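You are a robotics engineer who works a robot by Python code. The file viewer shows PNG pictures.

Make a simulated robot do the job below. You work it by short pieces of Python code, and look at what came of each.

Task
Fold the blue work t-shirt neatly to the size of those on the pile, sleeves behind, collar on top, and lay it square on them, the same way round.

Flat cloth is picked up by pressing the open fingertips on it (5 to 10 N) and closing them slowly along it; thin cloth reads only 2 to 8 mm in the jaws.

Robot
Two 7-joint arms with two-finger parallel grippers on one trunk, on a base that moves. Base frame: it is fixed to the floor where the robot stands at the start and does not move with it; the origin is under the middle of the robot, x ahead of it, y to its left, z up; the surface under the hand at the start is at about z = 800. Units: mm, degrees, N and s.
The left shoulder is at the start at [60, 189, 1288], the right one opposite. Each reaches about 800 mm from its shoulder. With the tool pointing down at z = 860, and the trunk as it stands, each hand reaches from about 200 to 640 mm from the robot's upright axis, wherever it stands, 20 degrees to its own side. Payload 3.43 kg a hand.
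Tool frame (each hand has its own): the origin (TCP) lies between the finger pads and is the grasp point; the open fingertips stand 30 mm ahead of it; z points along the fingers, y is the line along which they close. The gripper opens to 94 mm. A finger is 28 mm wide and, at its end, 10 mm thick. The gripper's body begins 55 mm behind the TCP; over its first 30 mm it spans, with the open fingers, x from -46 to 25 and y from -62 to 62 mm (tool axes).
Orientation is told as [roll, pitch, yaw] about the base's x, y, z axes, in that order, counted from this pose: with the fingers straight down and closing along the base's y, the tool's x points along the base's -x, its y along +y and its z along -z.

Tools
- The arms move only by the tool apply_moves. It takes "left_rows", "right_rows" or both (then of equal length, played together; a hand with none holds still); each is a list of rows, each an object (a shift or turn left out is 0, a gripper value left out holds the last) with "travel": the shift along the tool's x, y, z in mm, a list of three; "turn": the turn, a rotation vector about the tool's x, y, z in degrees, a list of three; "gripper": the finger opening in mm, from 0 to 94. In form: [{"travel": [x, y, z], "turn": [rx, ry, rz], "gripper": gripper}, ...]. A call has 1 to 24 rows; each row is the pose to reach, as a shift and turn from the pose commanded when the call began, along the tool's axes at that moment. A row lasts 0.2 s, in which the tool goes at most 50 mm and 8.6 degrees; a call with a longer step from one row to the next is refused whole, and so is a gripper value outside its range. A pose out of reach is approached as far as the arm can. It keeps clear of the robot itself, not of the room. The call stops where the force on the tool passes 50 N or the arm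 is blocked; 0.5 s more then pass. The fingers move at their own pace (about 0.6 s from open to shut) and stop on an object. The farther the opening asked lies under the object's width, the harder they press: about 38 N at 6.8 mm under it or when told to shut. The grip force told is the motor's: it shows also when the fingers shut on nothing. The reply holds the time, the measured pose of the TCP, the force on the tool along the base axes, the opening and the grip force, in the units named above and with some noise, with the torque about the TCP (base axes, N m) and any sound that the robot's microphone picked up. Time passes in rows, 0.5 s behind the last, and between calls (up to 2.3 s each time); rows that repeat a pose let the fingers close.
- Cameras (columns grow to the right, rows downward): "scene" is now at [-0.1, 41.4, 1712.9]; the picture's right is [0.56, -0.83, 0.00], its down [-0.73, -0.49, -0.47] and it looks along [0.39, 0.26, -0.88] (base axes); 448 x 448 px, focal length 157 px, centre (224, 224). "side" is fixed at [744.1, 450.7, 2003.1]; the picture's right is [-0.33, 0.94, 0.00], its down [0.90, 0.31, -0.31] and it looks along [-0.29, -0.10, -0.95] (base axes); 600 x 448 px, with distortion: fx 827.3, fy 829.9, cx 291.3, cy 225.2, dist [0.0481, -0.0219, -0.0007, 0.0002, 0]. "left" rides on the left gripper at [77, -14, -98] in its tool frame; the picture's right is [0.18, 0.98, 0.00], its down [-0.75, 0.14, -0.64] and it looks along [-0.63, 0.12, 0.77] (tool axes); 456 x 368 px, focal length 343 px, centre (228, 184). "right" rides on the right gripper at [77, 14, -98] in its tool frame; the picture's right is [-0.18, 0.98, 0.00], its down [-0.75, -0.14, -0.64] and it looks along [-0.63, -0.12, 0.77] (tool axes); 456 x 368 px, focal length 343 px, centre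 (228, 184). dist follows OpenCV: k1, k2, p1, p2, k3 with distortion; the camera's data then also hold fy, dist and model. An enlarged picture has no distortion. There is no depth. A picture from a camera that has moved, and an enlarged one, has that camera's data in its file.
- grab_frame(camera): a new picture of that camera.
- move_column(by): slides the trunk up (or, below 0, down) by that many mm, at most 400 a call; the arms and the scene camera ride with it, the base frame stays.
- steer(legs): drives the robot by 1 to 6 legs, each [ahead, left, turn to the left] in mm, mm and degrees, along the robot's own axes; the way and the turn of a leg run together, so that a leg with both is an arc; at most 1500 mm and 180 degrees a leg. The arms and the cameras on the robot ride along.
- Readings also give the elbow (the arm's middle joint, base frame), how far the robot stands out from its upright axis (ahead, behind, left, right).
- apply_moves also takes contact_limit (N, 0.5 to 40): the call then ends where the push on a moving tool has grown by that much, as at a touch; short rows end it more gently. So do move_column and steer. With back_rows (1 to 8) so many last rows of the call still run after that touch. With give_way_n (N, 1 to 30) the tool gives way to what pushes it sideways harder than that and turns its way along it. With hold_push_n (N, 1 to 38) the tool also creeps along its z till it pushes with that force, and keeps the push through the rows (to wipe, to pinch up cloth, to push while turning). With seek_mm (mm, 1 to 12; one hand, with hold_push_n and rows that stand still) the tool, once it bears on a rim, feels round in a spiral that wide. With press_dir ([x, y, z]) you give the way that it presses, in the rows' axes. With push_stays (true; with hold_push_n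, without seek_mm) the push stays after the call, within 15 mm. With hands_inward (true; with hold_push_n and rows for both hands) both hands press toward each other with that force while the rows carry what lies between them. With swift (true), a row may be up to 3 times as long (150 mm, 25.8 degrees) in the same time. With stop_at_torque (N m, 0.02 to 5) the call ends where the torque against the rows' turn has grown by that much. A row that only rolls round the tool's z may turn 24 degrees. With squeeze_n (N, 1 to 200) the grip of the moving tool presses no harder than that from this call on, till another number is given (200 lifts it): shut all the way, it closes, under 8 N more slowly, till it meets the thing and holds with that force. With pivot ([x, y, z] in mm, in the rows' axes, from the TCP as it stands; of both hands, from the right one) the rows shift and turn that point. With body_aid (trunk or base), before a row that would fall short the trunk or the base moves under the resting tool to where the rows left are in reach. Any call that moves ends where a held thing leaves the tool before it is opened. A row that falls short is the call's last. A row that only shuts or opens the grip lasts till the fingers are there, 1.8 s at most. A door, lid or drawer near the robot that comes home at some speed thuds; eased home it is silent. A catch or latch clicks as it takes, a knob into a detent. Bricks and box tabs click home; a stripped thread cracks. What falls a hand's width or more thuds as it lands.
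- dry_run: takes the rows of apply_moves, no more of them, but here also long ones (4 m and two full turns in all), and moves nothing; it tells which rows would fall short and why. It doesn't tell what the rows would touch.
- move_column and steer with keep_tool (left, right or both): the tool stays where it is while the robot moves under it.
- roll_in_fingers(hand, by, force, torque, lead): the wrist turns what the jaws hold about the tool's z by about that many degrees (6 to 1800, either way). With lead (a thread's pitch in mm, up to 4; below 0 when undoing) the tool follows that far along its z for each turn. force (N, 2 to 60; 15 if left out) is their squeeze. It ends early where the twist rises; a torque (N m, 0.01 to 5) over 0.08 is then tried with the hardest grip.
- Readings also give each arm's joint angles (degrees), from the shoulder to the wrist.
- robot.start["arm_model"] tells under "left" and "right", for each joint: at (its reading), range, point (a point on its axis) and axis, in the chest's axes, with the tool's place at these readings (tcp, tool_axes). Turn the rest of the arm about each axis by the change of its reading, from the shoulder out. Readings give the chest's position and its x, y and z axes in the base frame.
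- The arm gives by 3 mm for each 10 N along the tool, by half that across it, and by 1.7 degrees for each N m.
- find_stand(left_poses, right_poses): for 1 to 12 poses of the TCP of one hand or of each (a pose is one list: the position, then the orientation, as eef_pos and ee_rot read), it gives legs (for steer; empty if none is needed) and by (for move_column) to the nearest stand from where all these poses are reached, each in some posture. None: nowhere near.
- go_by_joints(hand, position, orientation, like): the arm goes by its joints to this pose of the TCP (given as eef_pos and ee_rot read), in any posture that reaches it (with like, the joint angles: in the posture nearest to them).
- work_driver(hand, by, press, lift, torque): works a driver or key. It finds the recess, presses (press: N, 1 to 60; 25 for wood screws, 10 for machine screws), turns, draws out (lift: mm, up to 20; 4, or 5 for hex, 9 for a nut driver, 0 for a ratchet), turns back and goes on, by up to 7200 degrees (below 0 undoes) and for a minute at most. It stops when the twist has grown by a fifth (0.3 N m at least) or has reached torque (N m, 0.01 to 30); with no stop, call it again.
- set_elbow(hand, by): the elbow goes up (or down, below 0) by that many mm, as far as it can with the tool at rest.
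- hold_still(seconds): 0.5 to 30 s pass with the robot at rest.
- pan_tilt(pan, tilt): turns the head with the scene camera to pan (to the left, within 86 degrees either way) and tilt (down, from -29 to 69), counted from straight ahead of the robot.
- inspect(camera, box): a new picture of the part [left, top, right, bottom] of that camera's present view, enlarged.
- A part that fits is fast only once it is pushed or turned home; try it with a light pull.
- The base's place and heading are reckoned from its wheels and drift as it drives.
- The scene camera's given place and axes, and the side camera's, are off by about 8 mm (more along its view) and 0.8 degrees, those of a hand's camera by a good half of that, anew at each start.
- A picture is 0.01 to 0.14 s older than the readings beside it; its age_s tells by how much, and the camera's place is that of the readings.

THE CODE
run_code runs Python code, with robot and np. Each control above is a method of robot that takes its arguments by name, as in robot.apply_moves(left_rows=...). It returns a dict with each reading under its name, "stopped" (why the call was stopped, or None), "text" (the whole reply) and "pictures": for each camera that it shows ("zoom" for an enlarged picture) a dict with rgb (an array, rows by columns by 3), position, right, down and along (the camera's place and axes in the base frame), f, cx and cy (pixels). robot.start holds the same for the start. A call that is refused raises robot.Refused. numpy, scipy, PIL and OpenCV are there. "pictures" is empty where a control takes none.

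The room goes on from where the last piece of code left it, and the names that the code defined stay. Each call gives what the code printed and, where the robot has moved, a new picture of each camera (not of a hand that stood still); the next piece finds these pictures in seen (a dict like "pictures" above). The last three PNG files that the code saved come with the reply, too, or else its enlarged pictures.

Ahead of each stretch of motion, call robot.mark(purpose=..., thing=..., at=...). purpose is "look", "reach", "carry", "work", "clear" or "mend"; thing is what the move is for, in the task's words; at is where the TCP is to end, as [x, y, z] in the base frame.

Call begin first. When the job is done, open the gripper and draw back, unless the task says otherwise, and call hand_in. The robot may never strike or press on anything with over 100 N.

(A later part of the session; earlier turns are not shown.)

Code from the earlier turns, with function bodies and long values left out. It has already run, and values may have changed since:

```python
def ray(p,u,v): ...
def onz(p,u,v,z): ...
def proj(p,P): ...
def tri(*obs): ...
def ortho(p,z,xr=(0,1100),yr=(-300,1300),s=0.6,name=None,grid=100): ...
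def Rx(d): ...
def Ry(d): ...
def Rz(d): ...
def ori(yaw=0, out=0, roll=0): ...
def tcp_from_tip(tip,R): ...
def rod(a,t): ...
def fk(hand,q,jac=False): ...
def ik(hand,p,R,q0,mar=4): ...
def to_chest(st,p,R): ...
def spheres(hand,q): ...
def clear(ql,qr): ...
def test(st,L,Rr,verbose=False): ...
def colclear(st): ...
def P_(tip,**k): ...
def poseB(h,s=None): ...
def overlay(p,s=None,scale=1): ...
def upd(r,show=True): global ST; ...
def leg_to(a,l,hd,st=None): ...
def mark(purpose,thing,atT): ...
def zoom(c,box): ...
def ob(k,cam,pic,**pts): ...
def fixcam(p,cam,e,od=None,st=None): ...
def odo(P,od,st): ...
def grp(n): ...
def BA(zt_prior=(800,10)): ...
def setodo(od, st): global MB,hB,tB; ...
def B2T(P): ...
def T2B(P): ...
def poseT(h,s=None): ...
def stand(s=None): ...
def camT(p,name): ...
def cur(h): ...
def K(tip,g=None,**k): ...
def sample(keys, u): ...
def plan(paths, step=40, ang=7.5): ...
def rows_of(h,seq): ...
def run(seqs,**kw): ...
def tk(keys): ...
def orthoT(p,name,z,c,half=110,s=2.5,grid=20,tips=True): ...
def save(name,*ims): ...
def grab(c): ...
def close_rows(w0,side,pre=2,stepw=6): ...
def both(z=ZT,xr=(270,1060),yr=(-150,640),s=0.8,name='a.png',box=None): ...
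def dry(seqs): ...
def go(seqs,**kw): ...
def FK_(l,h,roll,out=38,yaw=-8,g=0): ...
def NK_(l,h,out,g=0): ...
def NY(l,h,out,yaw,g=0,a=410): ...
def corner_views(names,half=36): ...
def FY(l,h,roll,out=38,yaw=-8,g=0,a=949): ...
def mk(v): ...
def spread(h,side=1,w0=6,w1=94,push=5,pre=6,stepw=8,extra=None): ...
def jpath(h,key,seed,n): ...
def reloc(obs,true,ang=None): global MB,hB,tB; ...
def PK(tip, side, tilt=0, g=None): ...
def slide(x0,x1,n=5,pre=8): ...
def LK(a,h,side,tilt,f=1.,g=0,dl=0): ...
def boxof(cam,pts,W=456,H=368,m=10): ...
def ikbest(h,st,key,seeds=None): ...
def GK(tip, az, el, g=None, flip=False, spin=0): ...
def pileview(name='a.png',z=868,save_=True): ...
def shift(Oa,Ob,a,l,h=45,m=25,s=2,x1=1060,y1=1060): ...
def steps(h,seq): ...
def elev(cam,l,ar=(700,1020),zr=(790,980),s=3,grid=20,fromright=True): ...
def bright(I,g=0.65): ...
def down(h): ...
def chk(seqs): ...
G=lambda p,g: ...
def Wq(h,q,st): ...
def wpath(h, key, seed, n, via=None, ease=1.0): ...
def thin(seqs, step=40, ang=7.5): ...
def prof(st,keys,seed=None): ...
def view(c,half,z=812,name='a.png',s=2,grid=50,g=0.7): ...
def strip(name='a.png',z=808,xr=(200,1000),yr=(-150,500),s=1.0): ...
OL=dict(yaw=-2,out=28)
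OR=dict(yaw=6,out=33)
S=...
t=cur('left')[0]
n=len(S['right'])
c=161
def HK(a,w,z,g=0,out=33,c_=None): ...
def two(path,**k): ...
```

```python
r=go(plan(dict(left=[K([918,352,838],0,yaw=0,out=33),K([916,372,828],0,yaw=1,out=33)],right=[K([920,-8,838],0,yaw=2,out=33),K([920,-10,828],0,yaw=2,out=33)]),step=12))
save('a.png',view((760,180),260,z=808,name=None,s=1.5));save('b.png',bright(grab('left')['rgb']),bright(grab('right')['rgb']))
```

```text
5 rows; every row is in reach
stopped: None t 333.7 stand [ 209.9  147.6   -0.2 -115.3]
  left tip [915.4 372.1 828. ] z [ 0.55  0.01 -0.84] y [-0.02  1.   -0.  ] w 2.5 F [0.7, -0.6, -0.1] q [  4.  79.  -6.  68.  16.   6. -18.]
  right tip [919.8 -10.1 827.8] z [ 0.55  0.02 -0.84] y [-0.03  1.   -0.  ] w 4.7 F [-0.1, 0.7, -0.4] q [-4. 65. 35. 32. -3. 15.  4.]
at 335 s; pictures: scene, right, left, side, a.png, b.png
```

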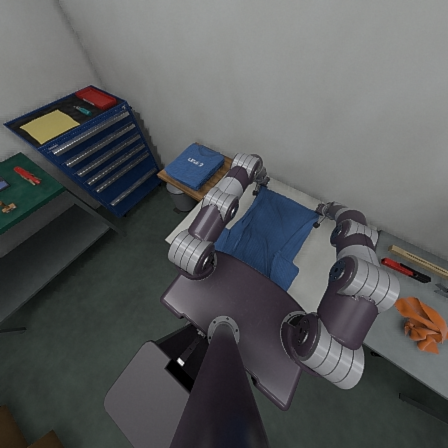

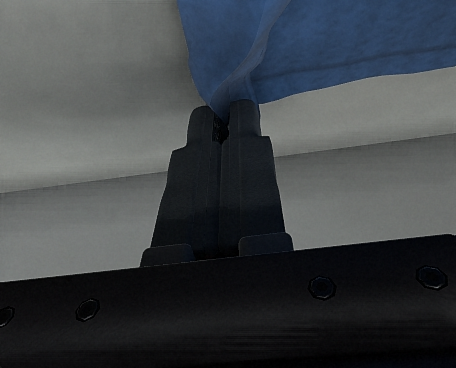

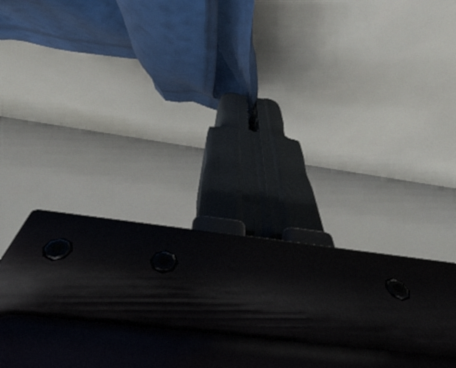

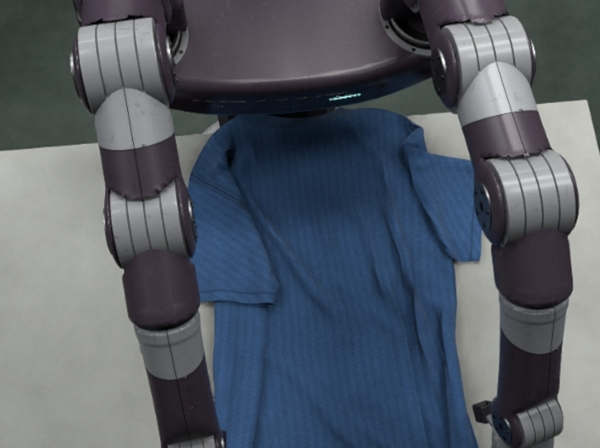

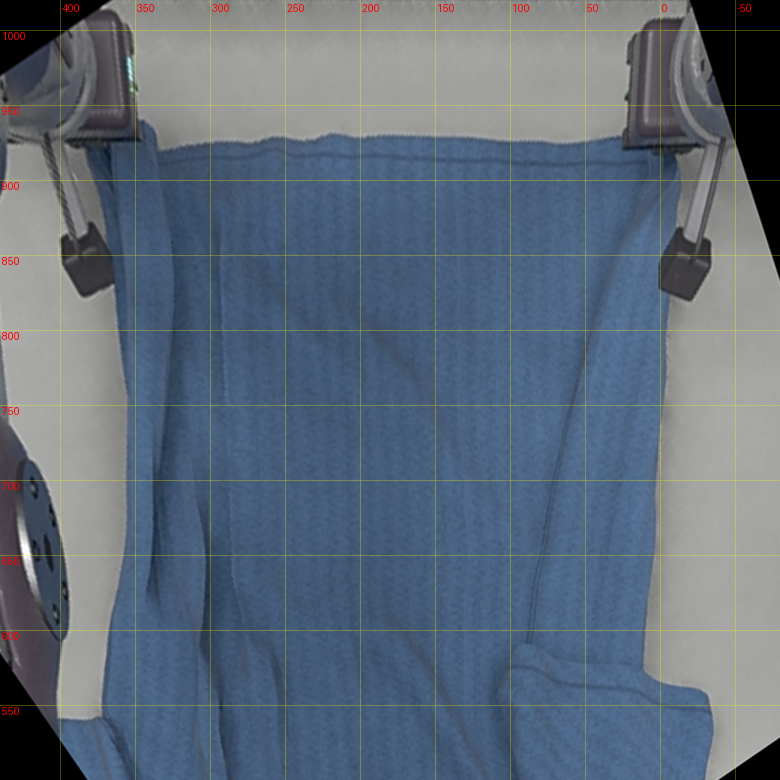

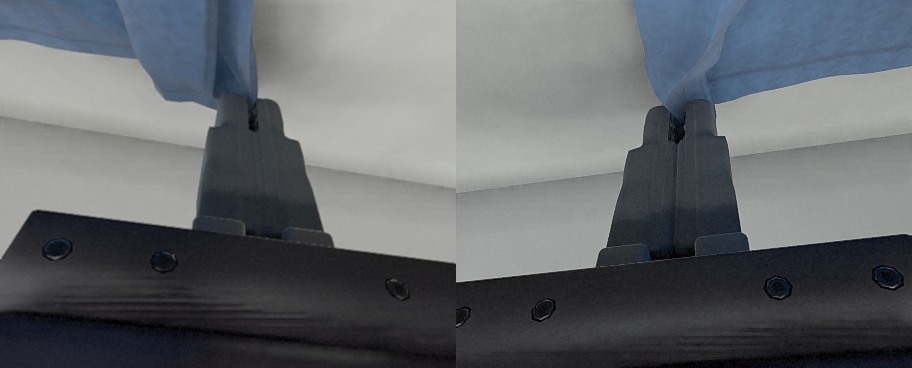

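```python
c=180
mark('mend','blue work t-shirt (fold the hem flaps in)',[898,82,845])
P=[(914,178,846),(913,158,857),(912,138,859),(912,116,850),(912,102,834),(912,96,819)]
r=go(plan(dict(left=[K([a,c+w-2,z],0,yaw=-(186-w)/18,out=33) for a,w,z in P],right=[K([a+4,c-w-2,z],0,yaw=(220-w)/14,out=33) for a,w,z in P]),step=24))
save('a.png',view((760,180),260,z=808,name=None,s=1.5));save('b.png',bright(grab('left')['rgb']),bright(grab('right')['rgb']))
```

```text
6 rows; every row is in reach
stopped: None t 336.3 stand [ 209.9  147.6   -0.2 -115.2]
  left tip [910.8 274.9 819.8] z [ 0.54 -0.05 -0.84] y [ 0.09  1.   -0.01] w 2.5 F [0.4, 0.0, 0.2] q [-5. 80. -6. 68.  4.  5. -3.]
  right tip [916.1  81.7 818.5] z [ 0.54  0.09 -0.84] y [-0.15  0.99  0.  ] w 4.5 F [0.0, 0.5, 0.0] q [-12.  70.  31.  29.  -5.  17.   7.]
at 337 s; pictures: scene, right, left, side, a.png, b.png
```

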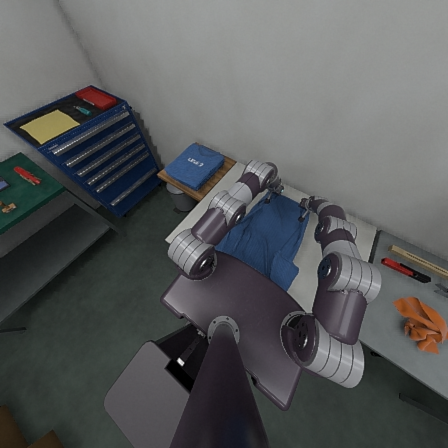

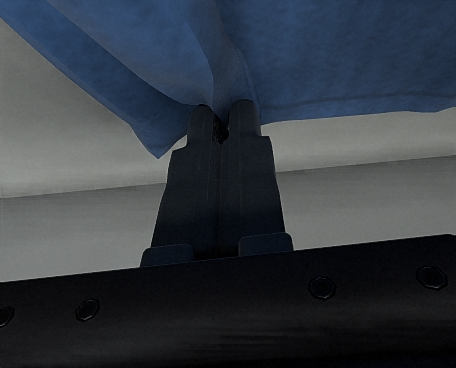

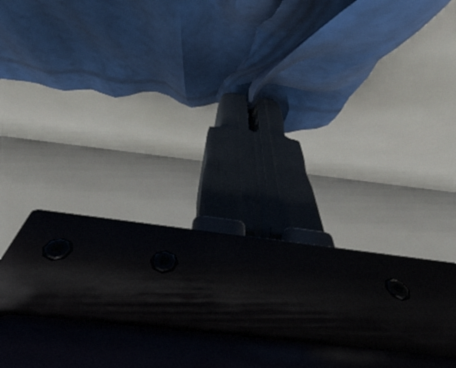

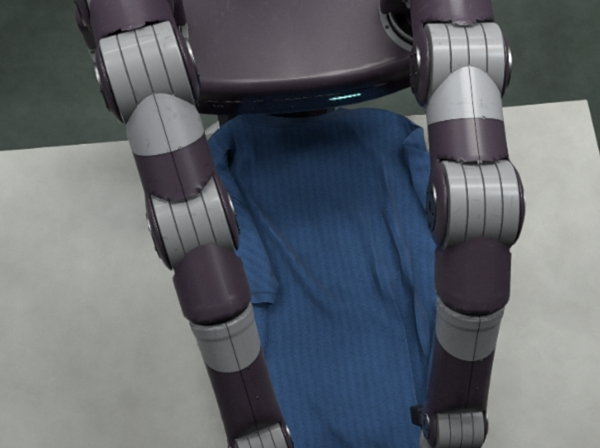

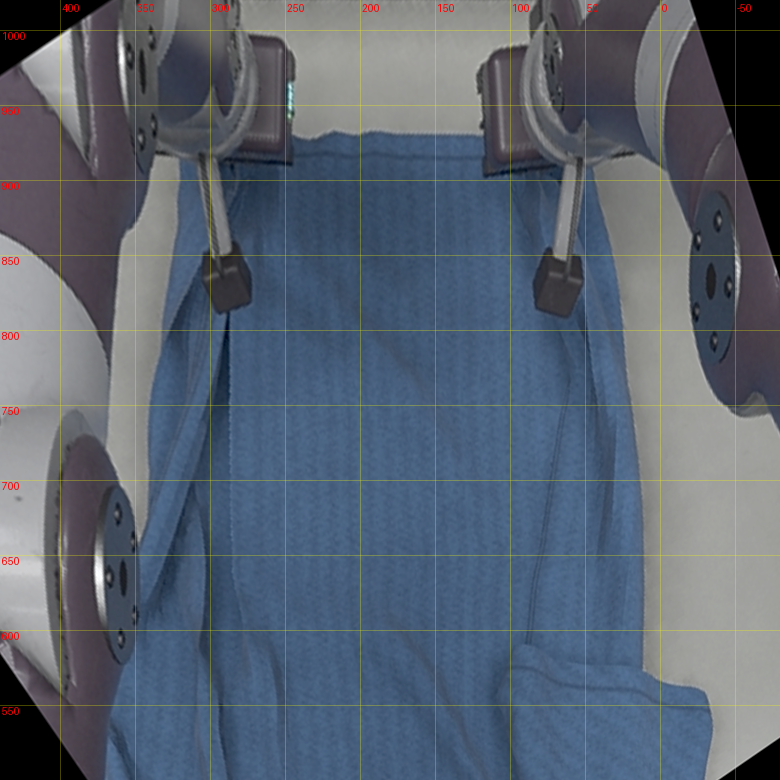

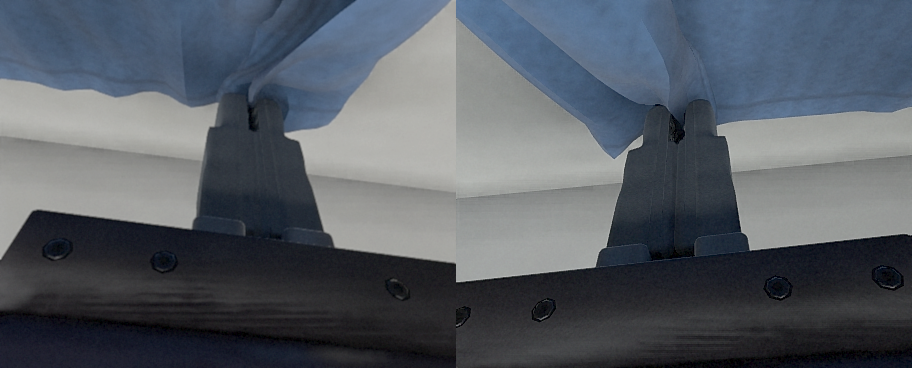

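```python
mark('mend','blue work t-shirt (sleeves next)',[620,-40,1000])
oL=dict(yaw=-5,out=33);oR=dict(yaw=8.5,out=33)
S=dict(left=[K([911,268,819],16,**oL),K([911,260,819],32,**oL),K([906,260,840],34,**oL)],right=[K([916,89,819],18,**oR),K([916,97,819],34,**oR),K([911,97,840],34,**oR)])
r=go(S)
r=go(plan(dict(left=[K([885,275,895],36,yaw=-4,out=30),K([800,380,985],40,yaw=3,out=16)],right=[K([890,80,895],36,yaw=7,out=30),K([800,-60,985],40,yaw=-1,out=16)])))
save('a.png',view((720,180),280,z=808,name=None,s=1.5))
r=upd(robot.steer(legs=[leg_to(20,175,0)]))
strip('b.png',s=1.1)
```

```text
3 rows; every row is in reach
stopped: None t 339.0 stand [ 209.9  147.6   -0.2 -115.3]
  left tip [906.5 259.1 839.6] z [ 0.54 -0.05 -0.84] y [0.1 1.  0. ] w 34.6 F [0.5, -0.1, 0.1] q [ -7.  76.  -5.  71. -10.   5.  12.]
  right tip [911.5  97.5 840.2] z [ 0.54  0.08 -0.84] y [-0.15  0.99 -0.  ] w 34.6 F [0.2, 0.8, -0.7] q [-14.  65.  33.  31.  -9.  18.  12.]
7 rows; every row is in reach
stopped: None t 341.2 stand [ 209.9  147.6   -0.2 -115.3]
  left tip [799.7 378.1 985.2] z [ 0.28  0.02 -0.96] y [-0.05  1.    0.  ] w 40.5 F [0.5, -0.1, 0.0] q [ 5. 47. -6. 94.  1. 29. -3.]
  right tip [799.6 -59.9 985.5] z [ 0.27 -0.01 -0.96] y [ 0.02  1.   -0.  ] w 40.5 F [-0.2, 0.4, -0.1] q [ 1. 25. 41. 60.  0. 38. -0.]
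stopped: None t 343.2 stand [  16.9  169.7   -0.1 -115.1]
  left tip [604.4 408.6 986.2] z [ 0.28  0.02 -0.96] y [-0.06  1.    0.  ] w 40.5 F [0.3, 0.0, -0.1] q [ 5. 47. -6. 94.  1. 29. -3.]
  right tip [606.3 -29.5 986.3] z [ 0.27 -0.01 -0.96] y [ 0.02  1.   -0.  ] w 40.5 F [-0.1, 0.3, 0.0] q [ 1. 25. 41. 60.  0. 38. -0.]
at 343 s; pictures: scene, right, left, side, a.png, b.png
```

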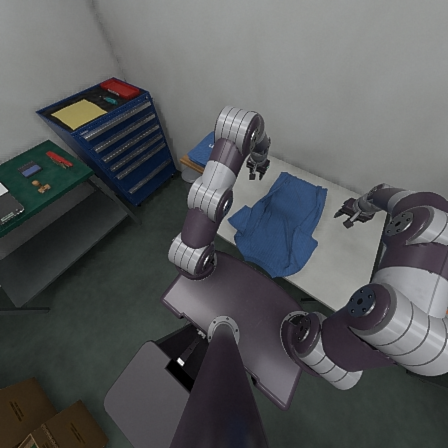

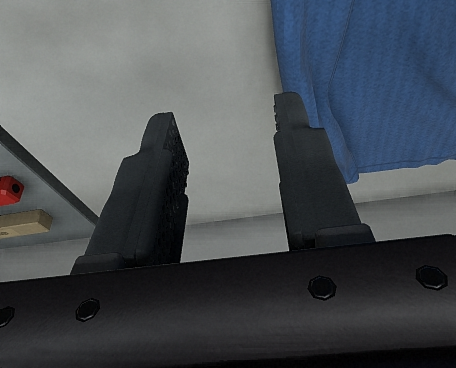

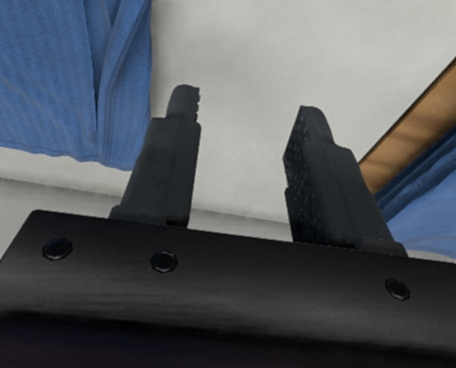

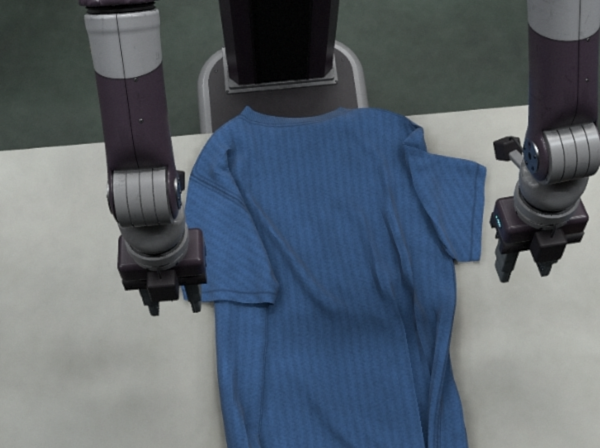

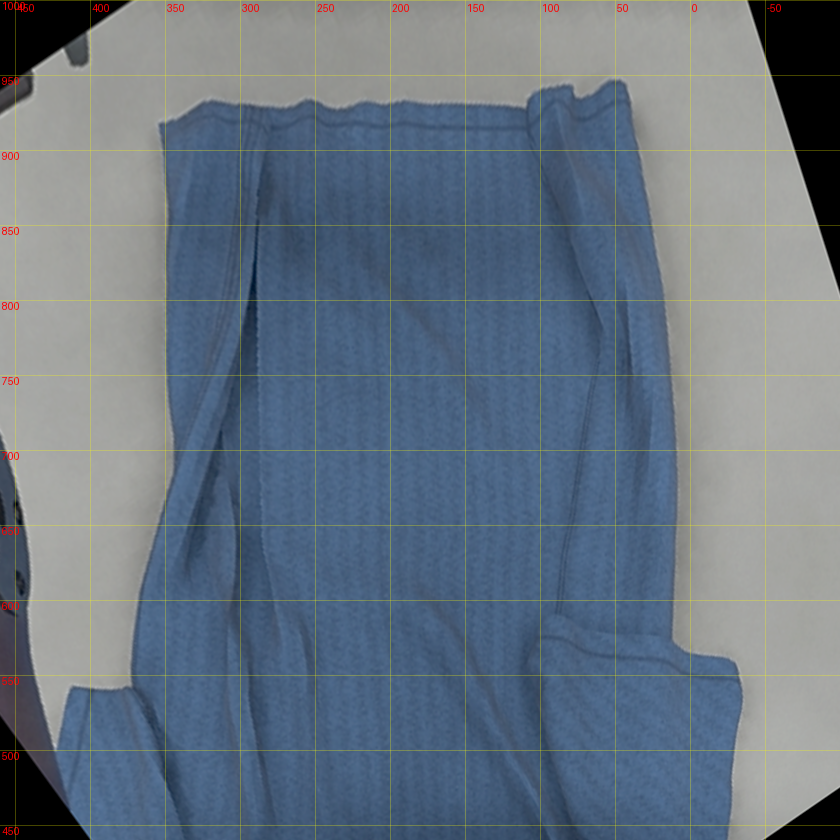

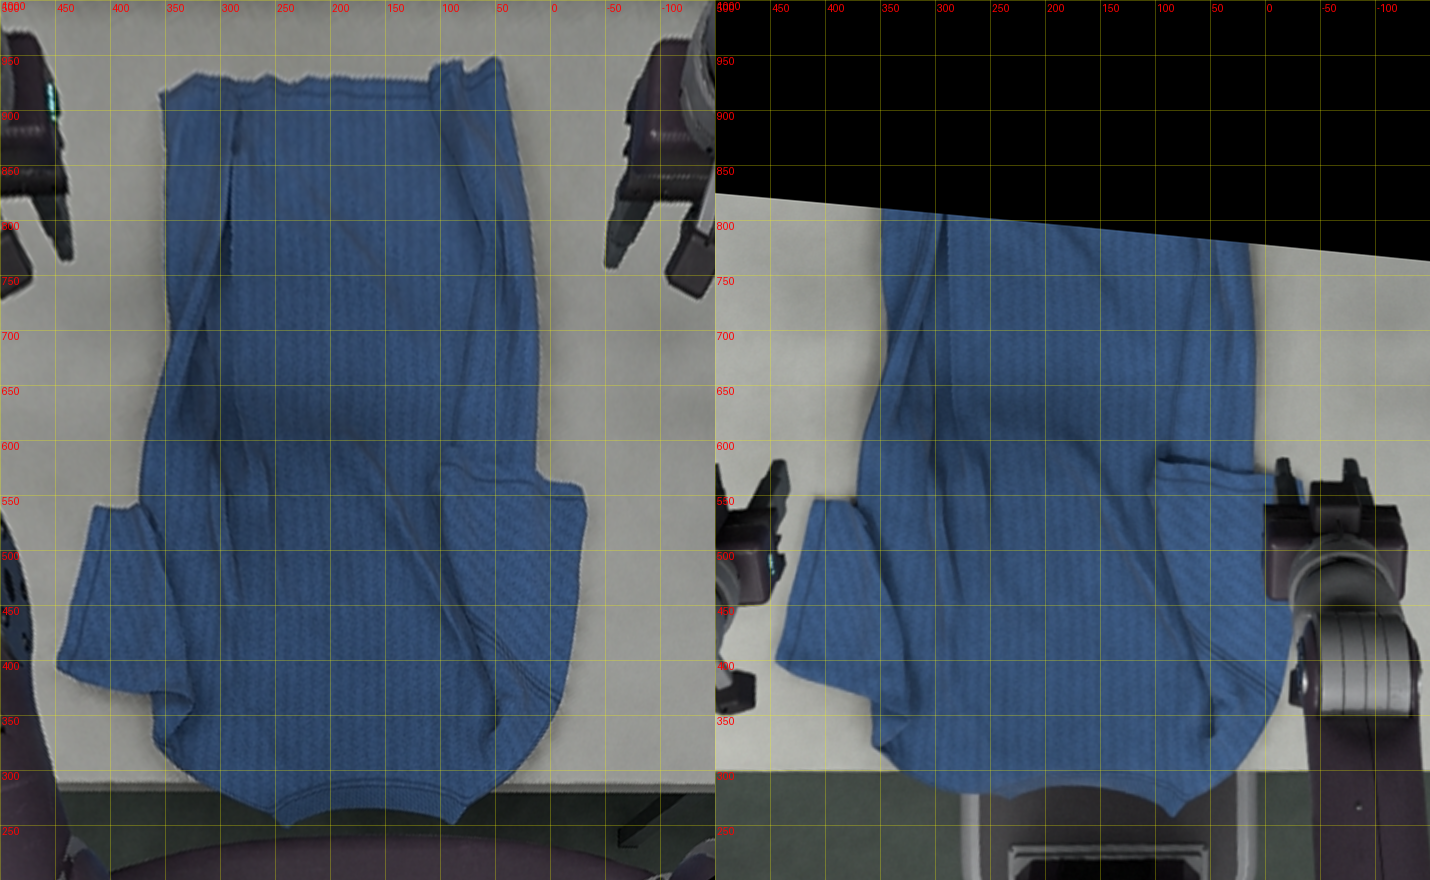

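```python
mark('mend','blue work t-shirt (both cuffs)',[548,50,890])
keys=dict(left=[K([500,425,930],36,yaw=-6,out=6),K([443,432,862],36,yaw=-13,out=0)],right=[K([575,15,930],36,yaw=-5,out=8),K([548,50,862],36,yaw=-11,out=0)])
prof(stand(),keys)
prof(stand(),dict(left=[K([455,490,830],0,yaw=-30,roll=-15),K([455,303,990],0,yaw=0,roll=0),K([455,200,930],0,yaw=20,roll=10),K([455,119,820],0,yaw=32,roll=22)],right=[K([459,217,815],0,yaw=58)]+[K([480,-60,960],0,yaw=30)]*3))
r=go(plan(keys))
save('a.png',orthoT(grab('left'),'left',806,(460,420),half=90,s=3),orthoT(grab('right'),'right',810,(560,45),half=90,s=3))
```

```text
l [500. 425. 930.] [ 10.  43.  -0. 107.   4.  24. -20.] e0 | r [575.  15. 930.] [-5. 32. 42. 59. -2. 40. 11.] e0 |  [248. 233.]
l [443. 432. 862.] [ 12.  48.   5. 111.   0.  16. -25.] e0 | r [548.  50. 862.] [-9. 43. 41. 54. -0. 43. 20.] e0 |  [248. 194.]
l [455. 490. 830.] [ 27.  59.   4.  95.  26.  31. -81.] e0 | r [459. 217. 815.] [-32.  44.  47.  55.  -0.  35. -26.] e0 |  [164. 173.]
l [455. 303. 990.] [ -8.  35.  -5. 115.   0.  35.   8.] e0 | r [480. -60. 960.] [  5.  14.  50.  73.  -0.  44. -35.] e0 |  [218. 200.]
l [455. 200. 930.] [-27.  48.  -4. 104. -14.  38.  59.] e0 | r [480. -60. 960.] [  5.  14.  50.  73.  -0.  44. -35.] e0 |  [105. 203.]
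l [455. 119. 820.] [-41.  78. -12.  79. -21.  51.  88.] e2 | r [480. -60. 960.] [  5.  14.  50.  73.  -0.  44. -35.] e0 |  [-17. 173.]
6 rows; every row is in reach
stopped: None t 345.4 stand [  16.9  169.7   -0.1 -115.3]
  left tip [444.6 432.3 861.2] z [-0.  0. -1.] y [0.22 0.98 0.  ] w 37.4 F [0.8, 0.3, 0.2] q [ 11.  47.   7. 110.  -1.  16. -23.]
  right tip [549.1  50.  861.4] z [-0.   -0.01 -1.  ] y [ 0.19  0.98 -0.01] w 37.4 F [0.0, -0.1, 0.2] q [-8. 42. 41. 55. -0. 42. 19.]
at 345 s; pictures: scene, right, left, side, a.png
```

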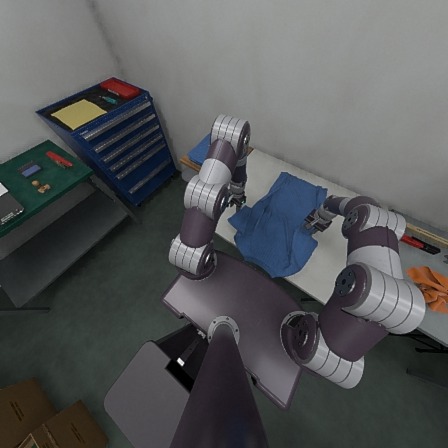

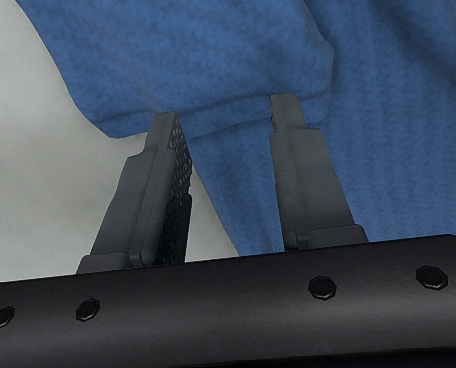

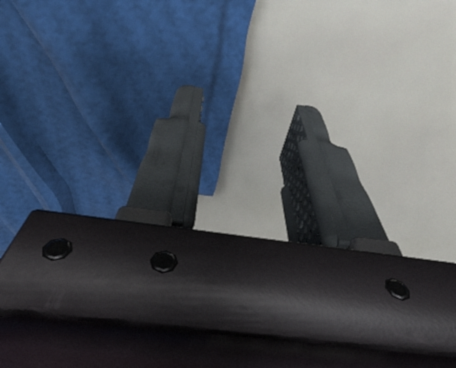

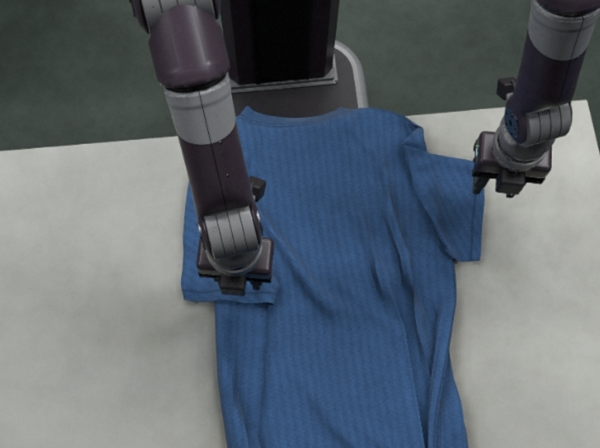

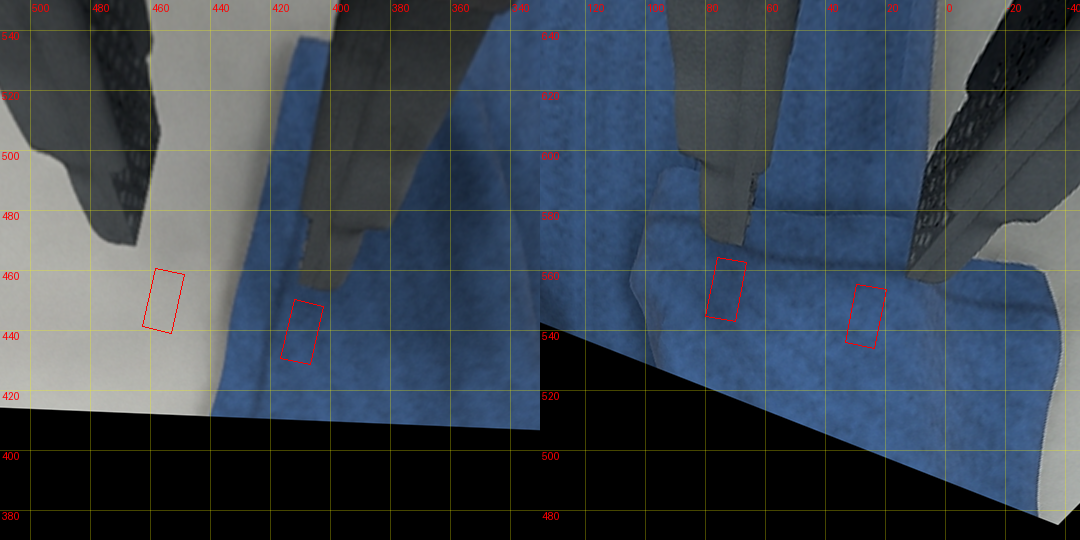

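```python
r=go(plan(dict(left=[K([443,430,809],36,yaw=-13)],right=[K([551,51,815],36,yaw=-11)]),step=18))
r=upd(robot.apply_moves(left_rows=close_rows(36,-1,pre=5),right_rows=close_rows(36,0,pre=5),hold_push_n=3))
r=go(plan(dict(left=[K([445,425,838],0,yaw=-16)],right=[K([545,55,850],0,yaw=-6)]),step=14))
save('a.png',bright(zoom('side',[130,70,560,390])['rgb']));save('b.png',bright(grab('left')['rgb']),bright(grab('right')['rgb']))
```

```text
3 rows; every row is in reach
stopped: None t 346.9 stand [  16.9  169.7   -0.1 -115.3]
  left tip [443.7 430.6 809.2] z [ 0. -0. -1.] y [ 0.23  0.97 -0.  ] w 37.4 F [0.6, 0.1, 0.2] q [ 11.  54.   9. 106.   2.  11. -26.]
  right tip [551.3  51.3 815.4] z [-0.    0.01 -1.  ] y [0.19 0.98 0.01] w 34.6 F [-0.1, 0.0, 0.2] q [-8. 50. 40. 51.  1. 39. 18.]
stopped: None t 349.6 stand [  16.9  169.7   -0.1 -115.2]
  left tip [439.5 414.8 802.2] z [ 0.  0. -1.] y [0.23 0.97 0.  ] w 0.0 F [0.5, 0.5, 0.6] q [  9.  55.  10. 106.   0.   9. -22.]
  right tip [551.5  51.2 808.6] z [-0.    0.01 -1.  ] y [0.19 0.98 0.01] w 3.8 F [-0.9, -0.5, 4.3] q [-8. 51. 40. 50.  0. 39. 19.]
4 rows; every row is in reach
stopped: None t 350.7 stand [  16.9  169.7   -0.1 -115.3]
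  left tip [444.5 425.4 837.9] z [-0.   -0.01 -1.  ] y [ 0.27  0.96 -0.01] w 0.0 F [0.7, 0.2, -0.1] q [ 10.  50.   9. 108.   1.  14. -27.]
  right tip [543.8  55.2 849.5] z [ 0. -0. -1.] y [ 0.11  0.99 -0.  ] w 3.8 F [-0.4, 0.1, 0.2] q [-9. 43. 42. 55. -0. 40. 15.]
at 351 s; pictures: scene, right, left, side, a.png, b.png
```

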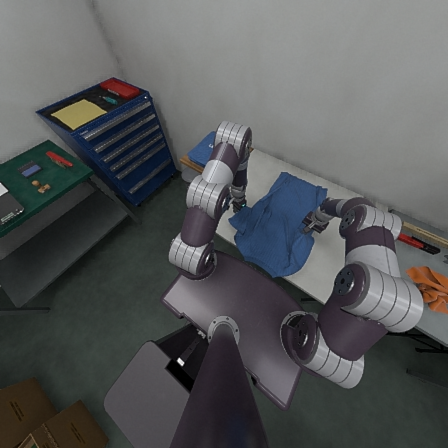

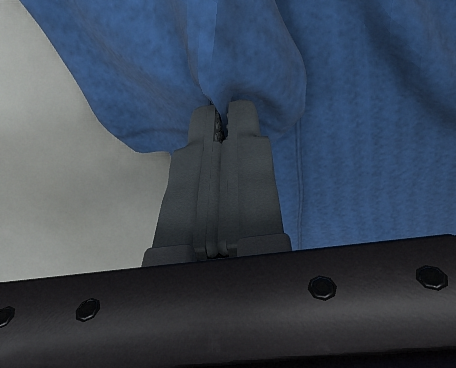

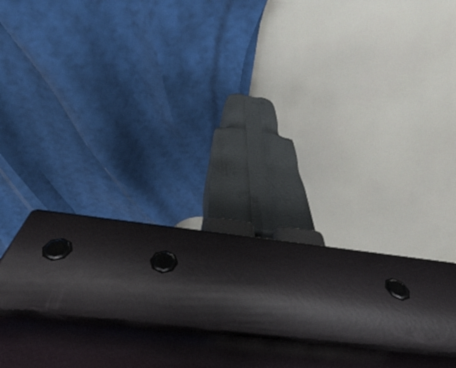

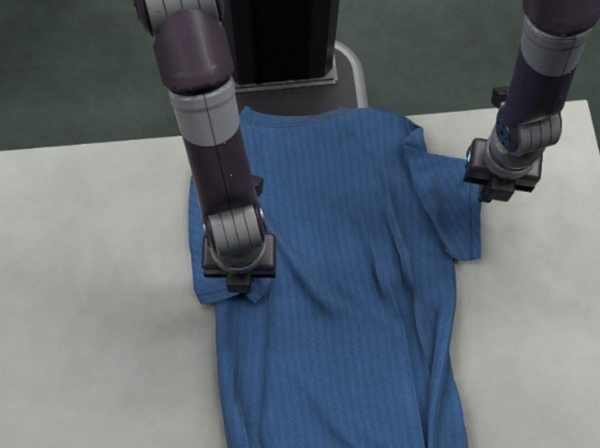

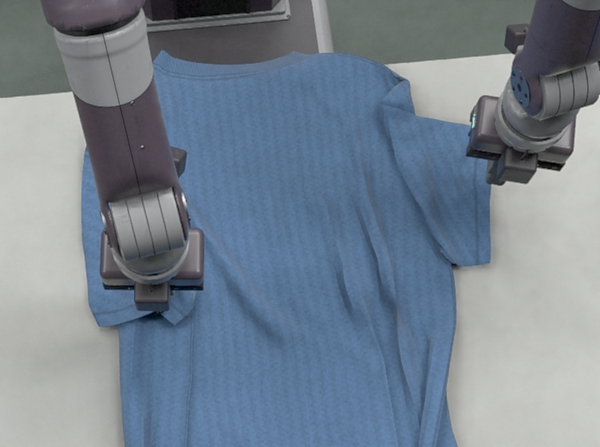

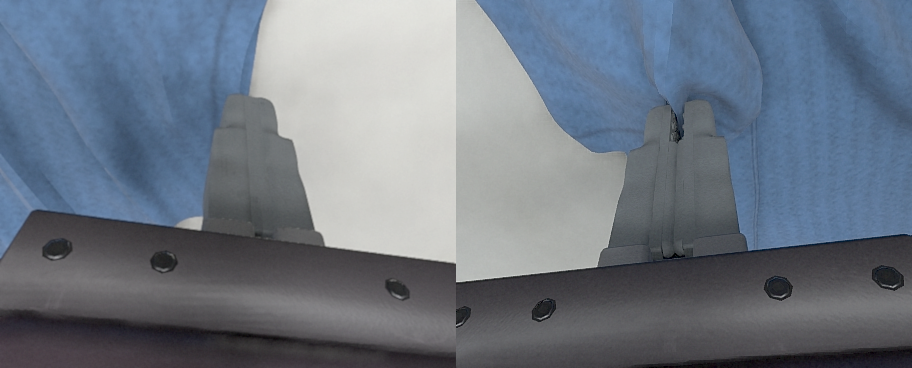

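```python
mark('mend','blue work t-shirt (left cuff, pinched anew)',[440,411,835])
r=go(plan(dict(left=[K([443,426,822],36,yaw=-13,roll=-2.5),K([443,426,803],36,yaw=-13,roll=-2.5)]),step=10))
r=upd(robot.apply_moves(left_rows=close_rows(36,-1,pre=7),hold_push_n=5))
r=go(plan(dict(left=[K([444,420,835],0,yaw=-16,roll=-3)]),step=14))
save('b.png',bright(grab('left')['rgb']))
```

```text
4 rows; every row is in reach
stopped: None t 352.1 stand [  16.9  169.7   -0.1 -115.3]
  left tip [443.4 426.1 802.4] z [-0.   -0.04 -1.  ] y [ 0.23  0.97 -0.04] w 36.0 F [0.4, 0.2, 0.4] q [ 12.  55.  11. 104.  12.  11. -37.]
  right tip [544.1  55.1 849.2] z [ 0. -0. -1.] y [ 0.11  0.99 -0.  ] w 3.8 F [-0.4, 0.0, 0.0] q [-9. 43. 42. 55. -0. 40. 15.]
stopped: None t 355.1 stand [  16.9  169.7   -0.1 -115.3]
  left tip [440.  410.8 800.9] z [-0.   -0.04 -1.  ] y [ 0.23  0.97 -0.04] w 3.1 F [0.9, 1.0, 3.1] q [  9.  54.  12. 105.  14.  10. -36.]
  right tip [544.2  55.1 849.1] z [ 0. -0. -1.] y [ 0.11  0.99 -0.  ] w 3.8 F [-0.3, 0.0, -0.1] q [-9. 43. 42. 55. -0. 40. 15.]
3 rows; every row is in reach
stopped: None t 356.1 stand [  16.8  169.6   -0.1 -115.3]
  left tip [443.2 419.6 833.2] z [ 0.   -0.05 -1.  ] y [ 0.27  0.96 -0.05] w 2.5 F [0.6, 0.1, 0.0] q [ 11.  50.  11. 107.  13.  14. -39.]
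  right tip [544.1  55.2 849.3] z [ 0. -0. -1.] y [ 0.11  0.99 -0.  ] w 3.8 F [-0.4, -0.1, -0.2] q [-9. 43. 42. 55. -0. 40. 15.]
at 356 s; pictures: scene, left, side, b.png
```

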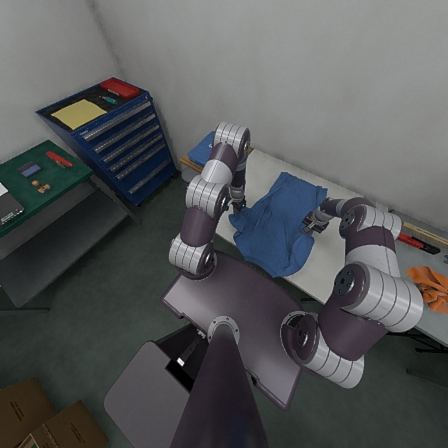

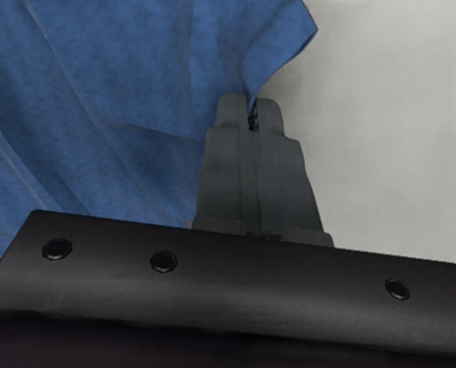

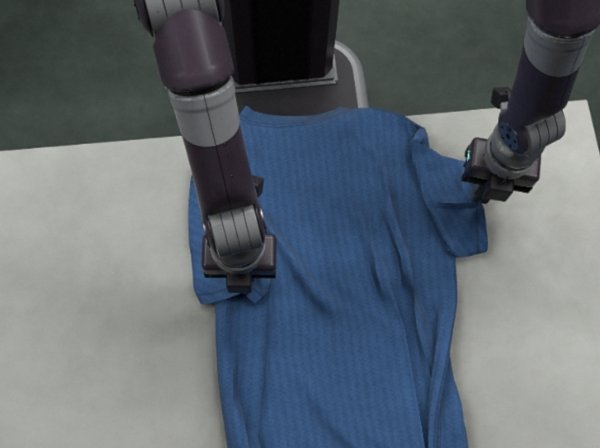

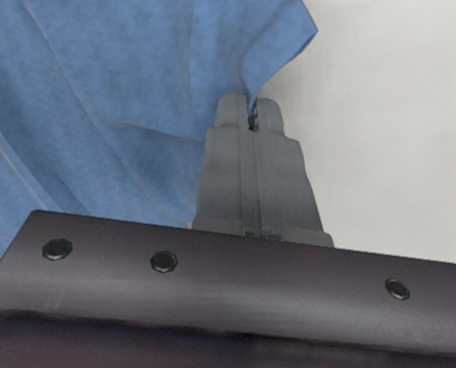

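```python
mark('mend','blue work t-shirt (right sleeve across the back)',[459,217,852])
keys=dict(left=[K([450,450,838],0,yaw=-22,roll=-8),K([458,478,830],0,yaw=-28,roll=-12),K([462,494,822],0,yaw=-30,roll=-14)],right=[K([518,105,888],0,yaw=18),K([482,172,868],0,yaw=44),K([460,215,824],0,yaw=58)])
r=go(plan(keys,step=22))
strip(s=1.1);save('b.png',bright(zoom('side',[130,70,560,390])['rgb']))
```

```text
11 rows; every row is in reach
stopped: None t 359.0 stand [  16.9  169.7   -0.1 -115.3]
  left tip [463.  493.7 822.7] z [-0.   -0.24 -0.97] y [ 0.5   0.84 -0.21] w 2.5 F [0.7, 0.4, 0.3] q [ 26.  58.   9.  91.  24.  31. -78.]
  right tip [459.8 214.8 824.6] z [ 0. -0. -1.] y [-0.85  0.53 -0.  ] w 3.4 F [0.0, -0.3, 0.0] q [-31.  42.  45.  59.  -0.  34. -27.]
at 359 s; pictures: scene, right, left, side, a.png, b.png
```

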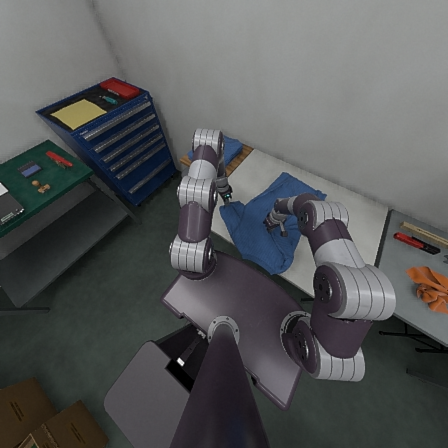

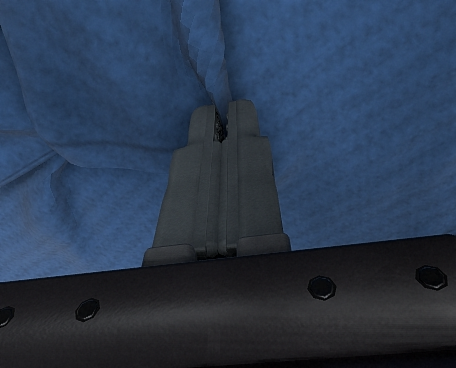

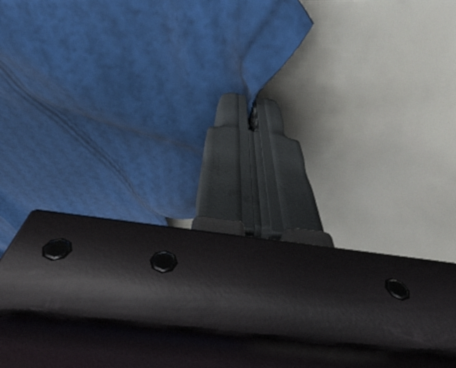

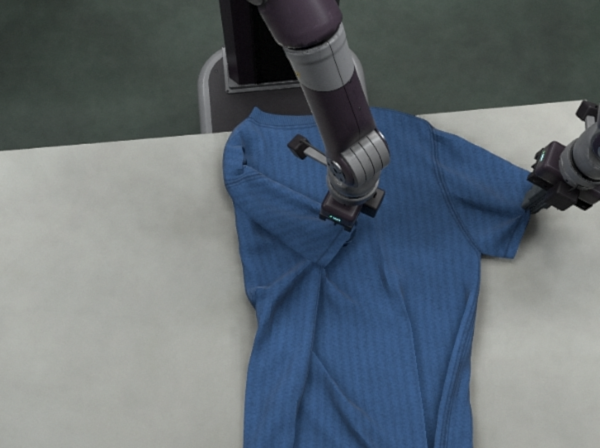

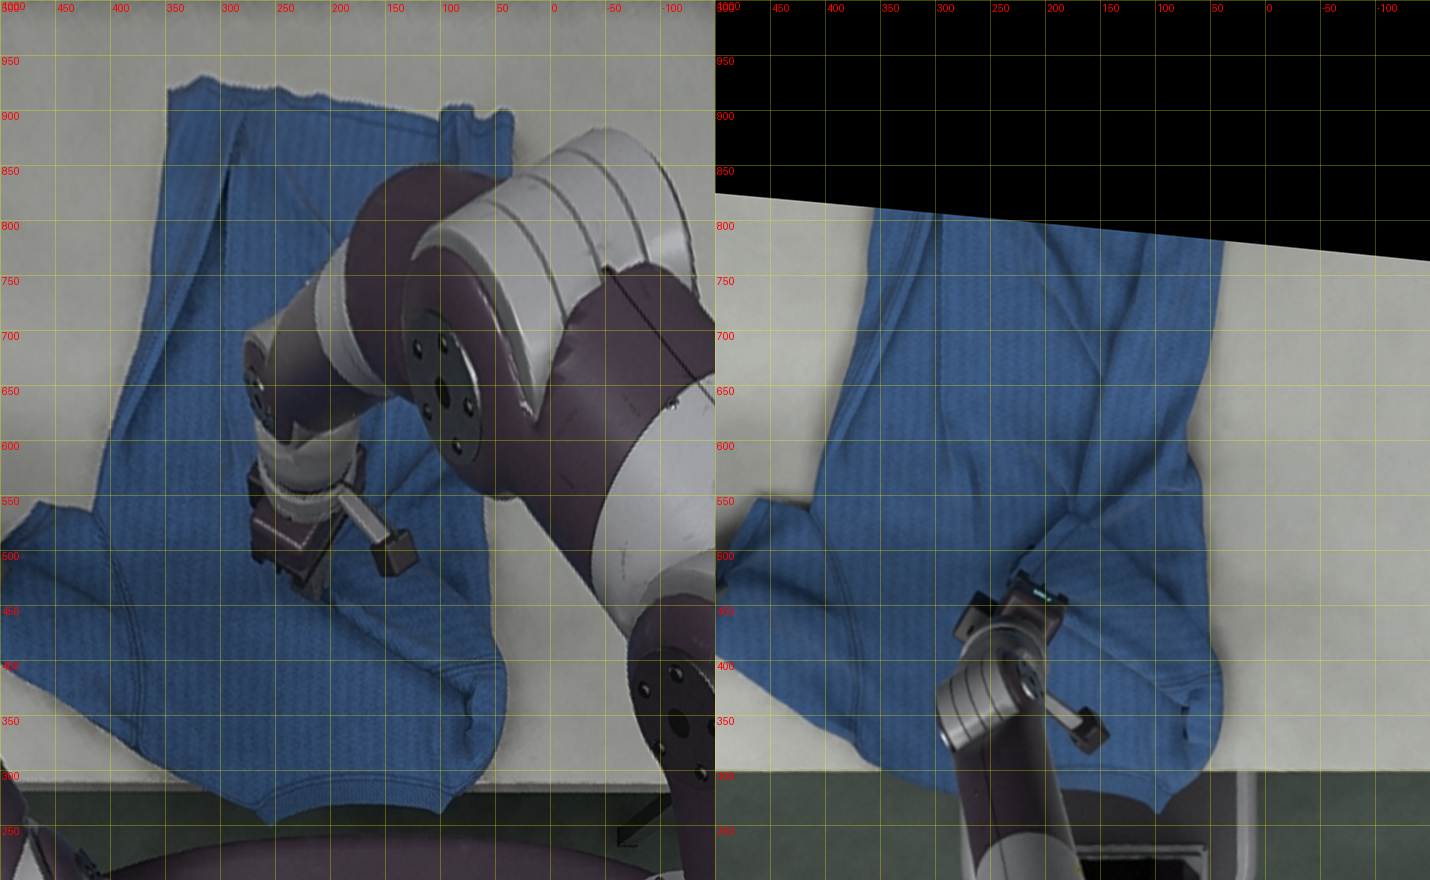

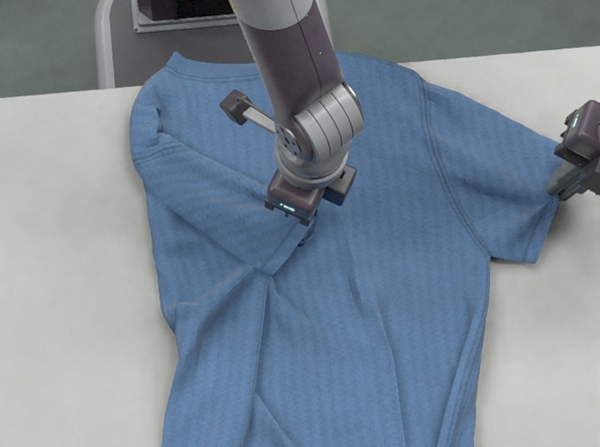

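```python
mark('mend','blue work t-shirt (right sleeve spread flat)',[502,-130,852])
keys=dict(right=[K([490,165,862],0,yaw=40),K([530,80,880],0,yaw=5),K([530,-20,872],0,yaw=-25,roll=4),K([512,-95,845],0,yaw=-48,roll=8),K([502,-130,822],0,yaw=-58,roll=10)])
r=go(plan(keys,step=28))
strip(s=1.0,yr=(-220,560));save('b.png',bright(zoom('side',[60,70,560,440])['rgb']))
```

```text
19 rows; every row is in reach
stopped: None t 363.3 stand [  16.9  169.7   -0.1 -115.2]
  left tip [463.1 493.6 822.7] z [-0.   -0.24 -0.97] y [ 0.5   0.84 -0.21] w 2.5 F [0.8, 0.2, 0.0] q [ 26.  58.   9.  91.  24.  31. -78.]
  right tip [ 502.2 -130.9  821. ] z [-0.    0.17 -0.98] y [0.85 0.52 0.09] w 3.4 F [-0.6, 0.3, 0.2] q [20. 45. 42. 59. 15. 38. 26.]
at 364 s; pictures: scene, right, side, a.png, b.png
```

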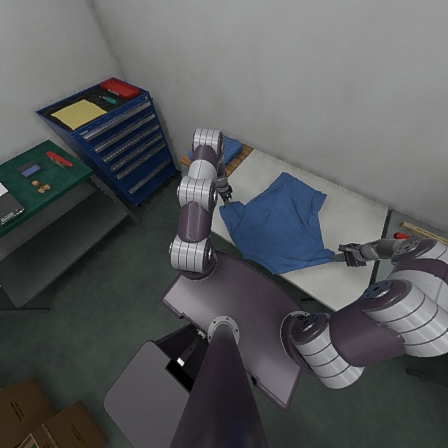

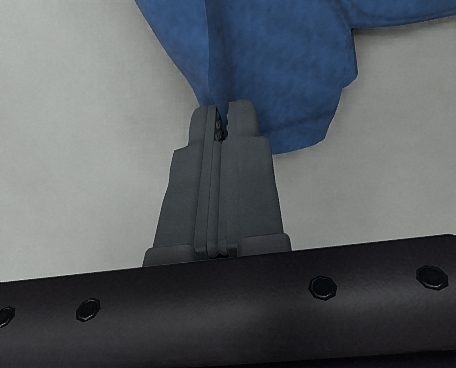

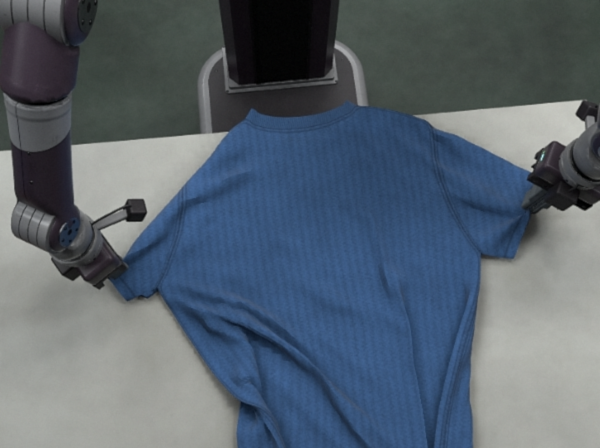

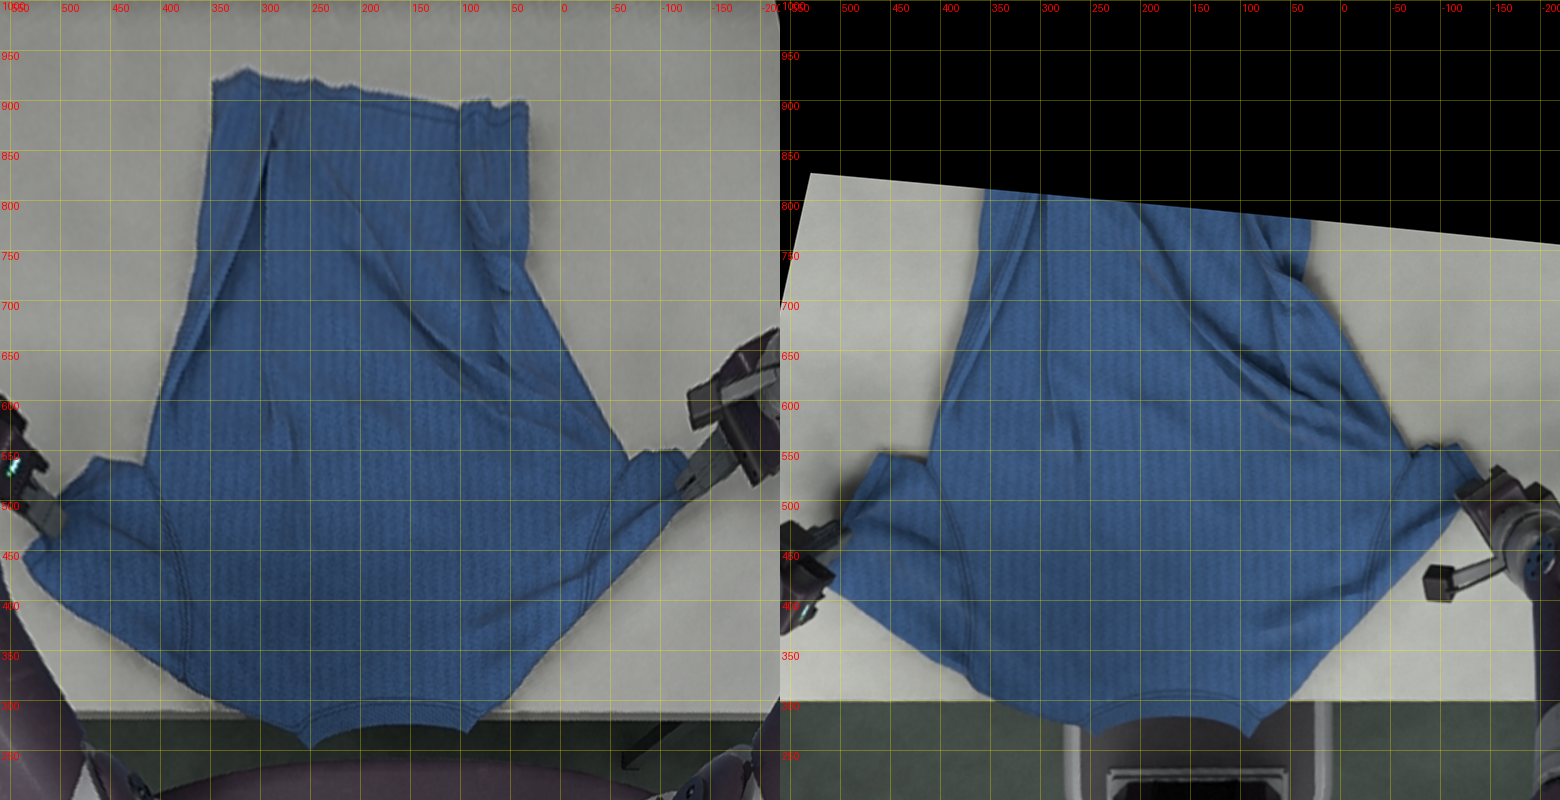

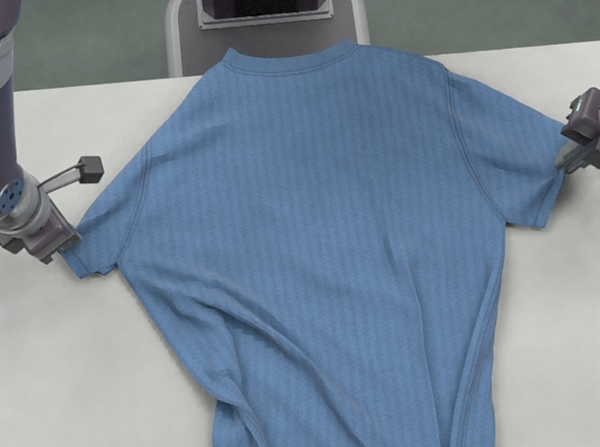

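```python
keys=dict(right=[K([498,-112,880],0,yaw=-64,roll=8),K([490,-55,940],0,yaw=-76,roll=4),K([482,25,962],0,yaw=-90,roll=0),K([480,100,940],0,yaw=-104,roll=-6),K([488,150,895],0,yaw=-114,roll=-11),K([500,172,858],0,yaw=-120,roll=-14)])
prof(stand(),keys)
mark('mend','blue work t-shirt (turn the right sleeve over)',[500,179,887])
r=go(plan(keys,step=30))
save('b.png',bright(zoom('side',[130,70,500,400])['rgb']))
```

```text
r [ 498. -112.  880.] [16. 34. 42. 67. 12. 40. 38.] e0 |  [248. 228.]
r [490. -55. 940.] [ 7. 22. 42. 76.  6. 41. 65.] e0 |  [248. 240.]
r [482.  25. 962.] [-7. 18. 41. 79. -0. 42. 97.] e0 |  [248. 240.]
r [480. 100. 940.] [-20.  25.  40.  74.  -8.  44. 130.] e0 |  [248. 240.]
r [488. 150. 895.] [-28.  38.  37.  63. -13.  48. 151.] e0 |  [190. 216.]
r [500. 172. 858.] [-31.  50.  33.  55. -16.  51. 161.] e0 |  [165. 191.]
17 rows; every row is in reach
stopped: None t 367.6 stand [  16.9  169.7   -0.1 -116. ]
  left tip [462.5 493.9 822.7] z [-0.   -0.24 -0.97] y [ 0.5   0.84 -0.21] w 2.5 F [0.5, -0.3, 0.0] q [ 26.  58.   8.  92.  24.  31. -78.]
  right tip [498.9 173.1 858.8] z [ 0.   -0.24 -0.97] y [ 0.87 -0.48  0.12] w 3.4 F [-0.1, -0.3, 0.0] q [-30.  47.  36.  54. -16.  51. 161.]
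at 368 s; pictures: scene, right, side, b.png
```

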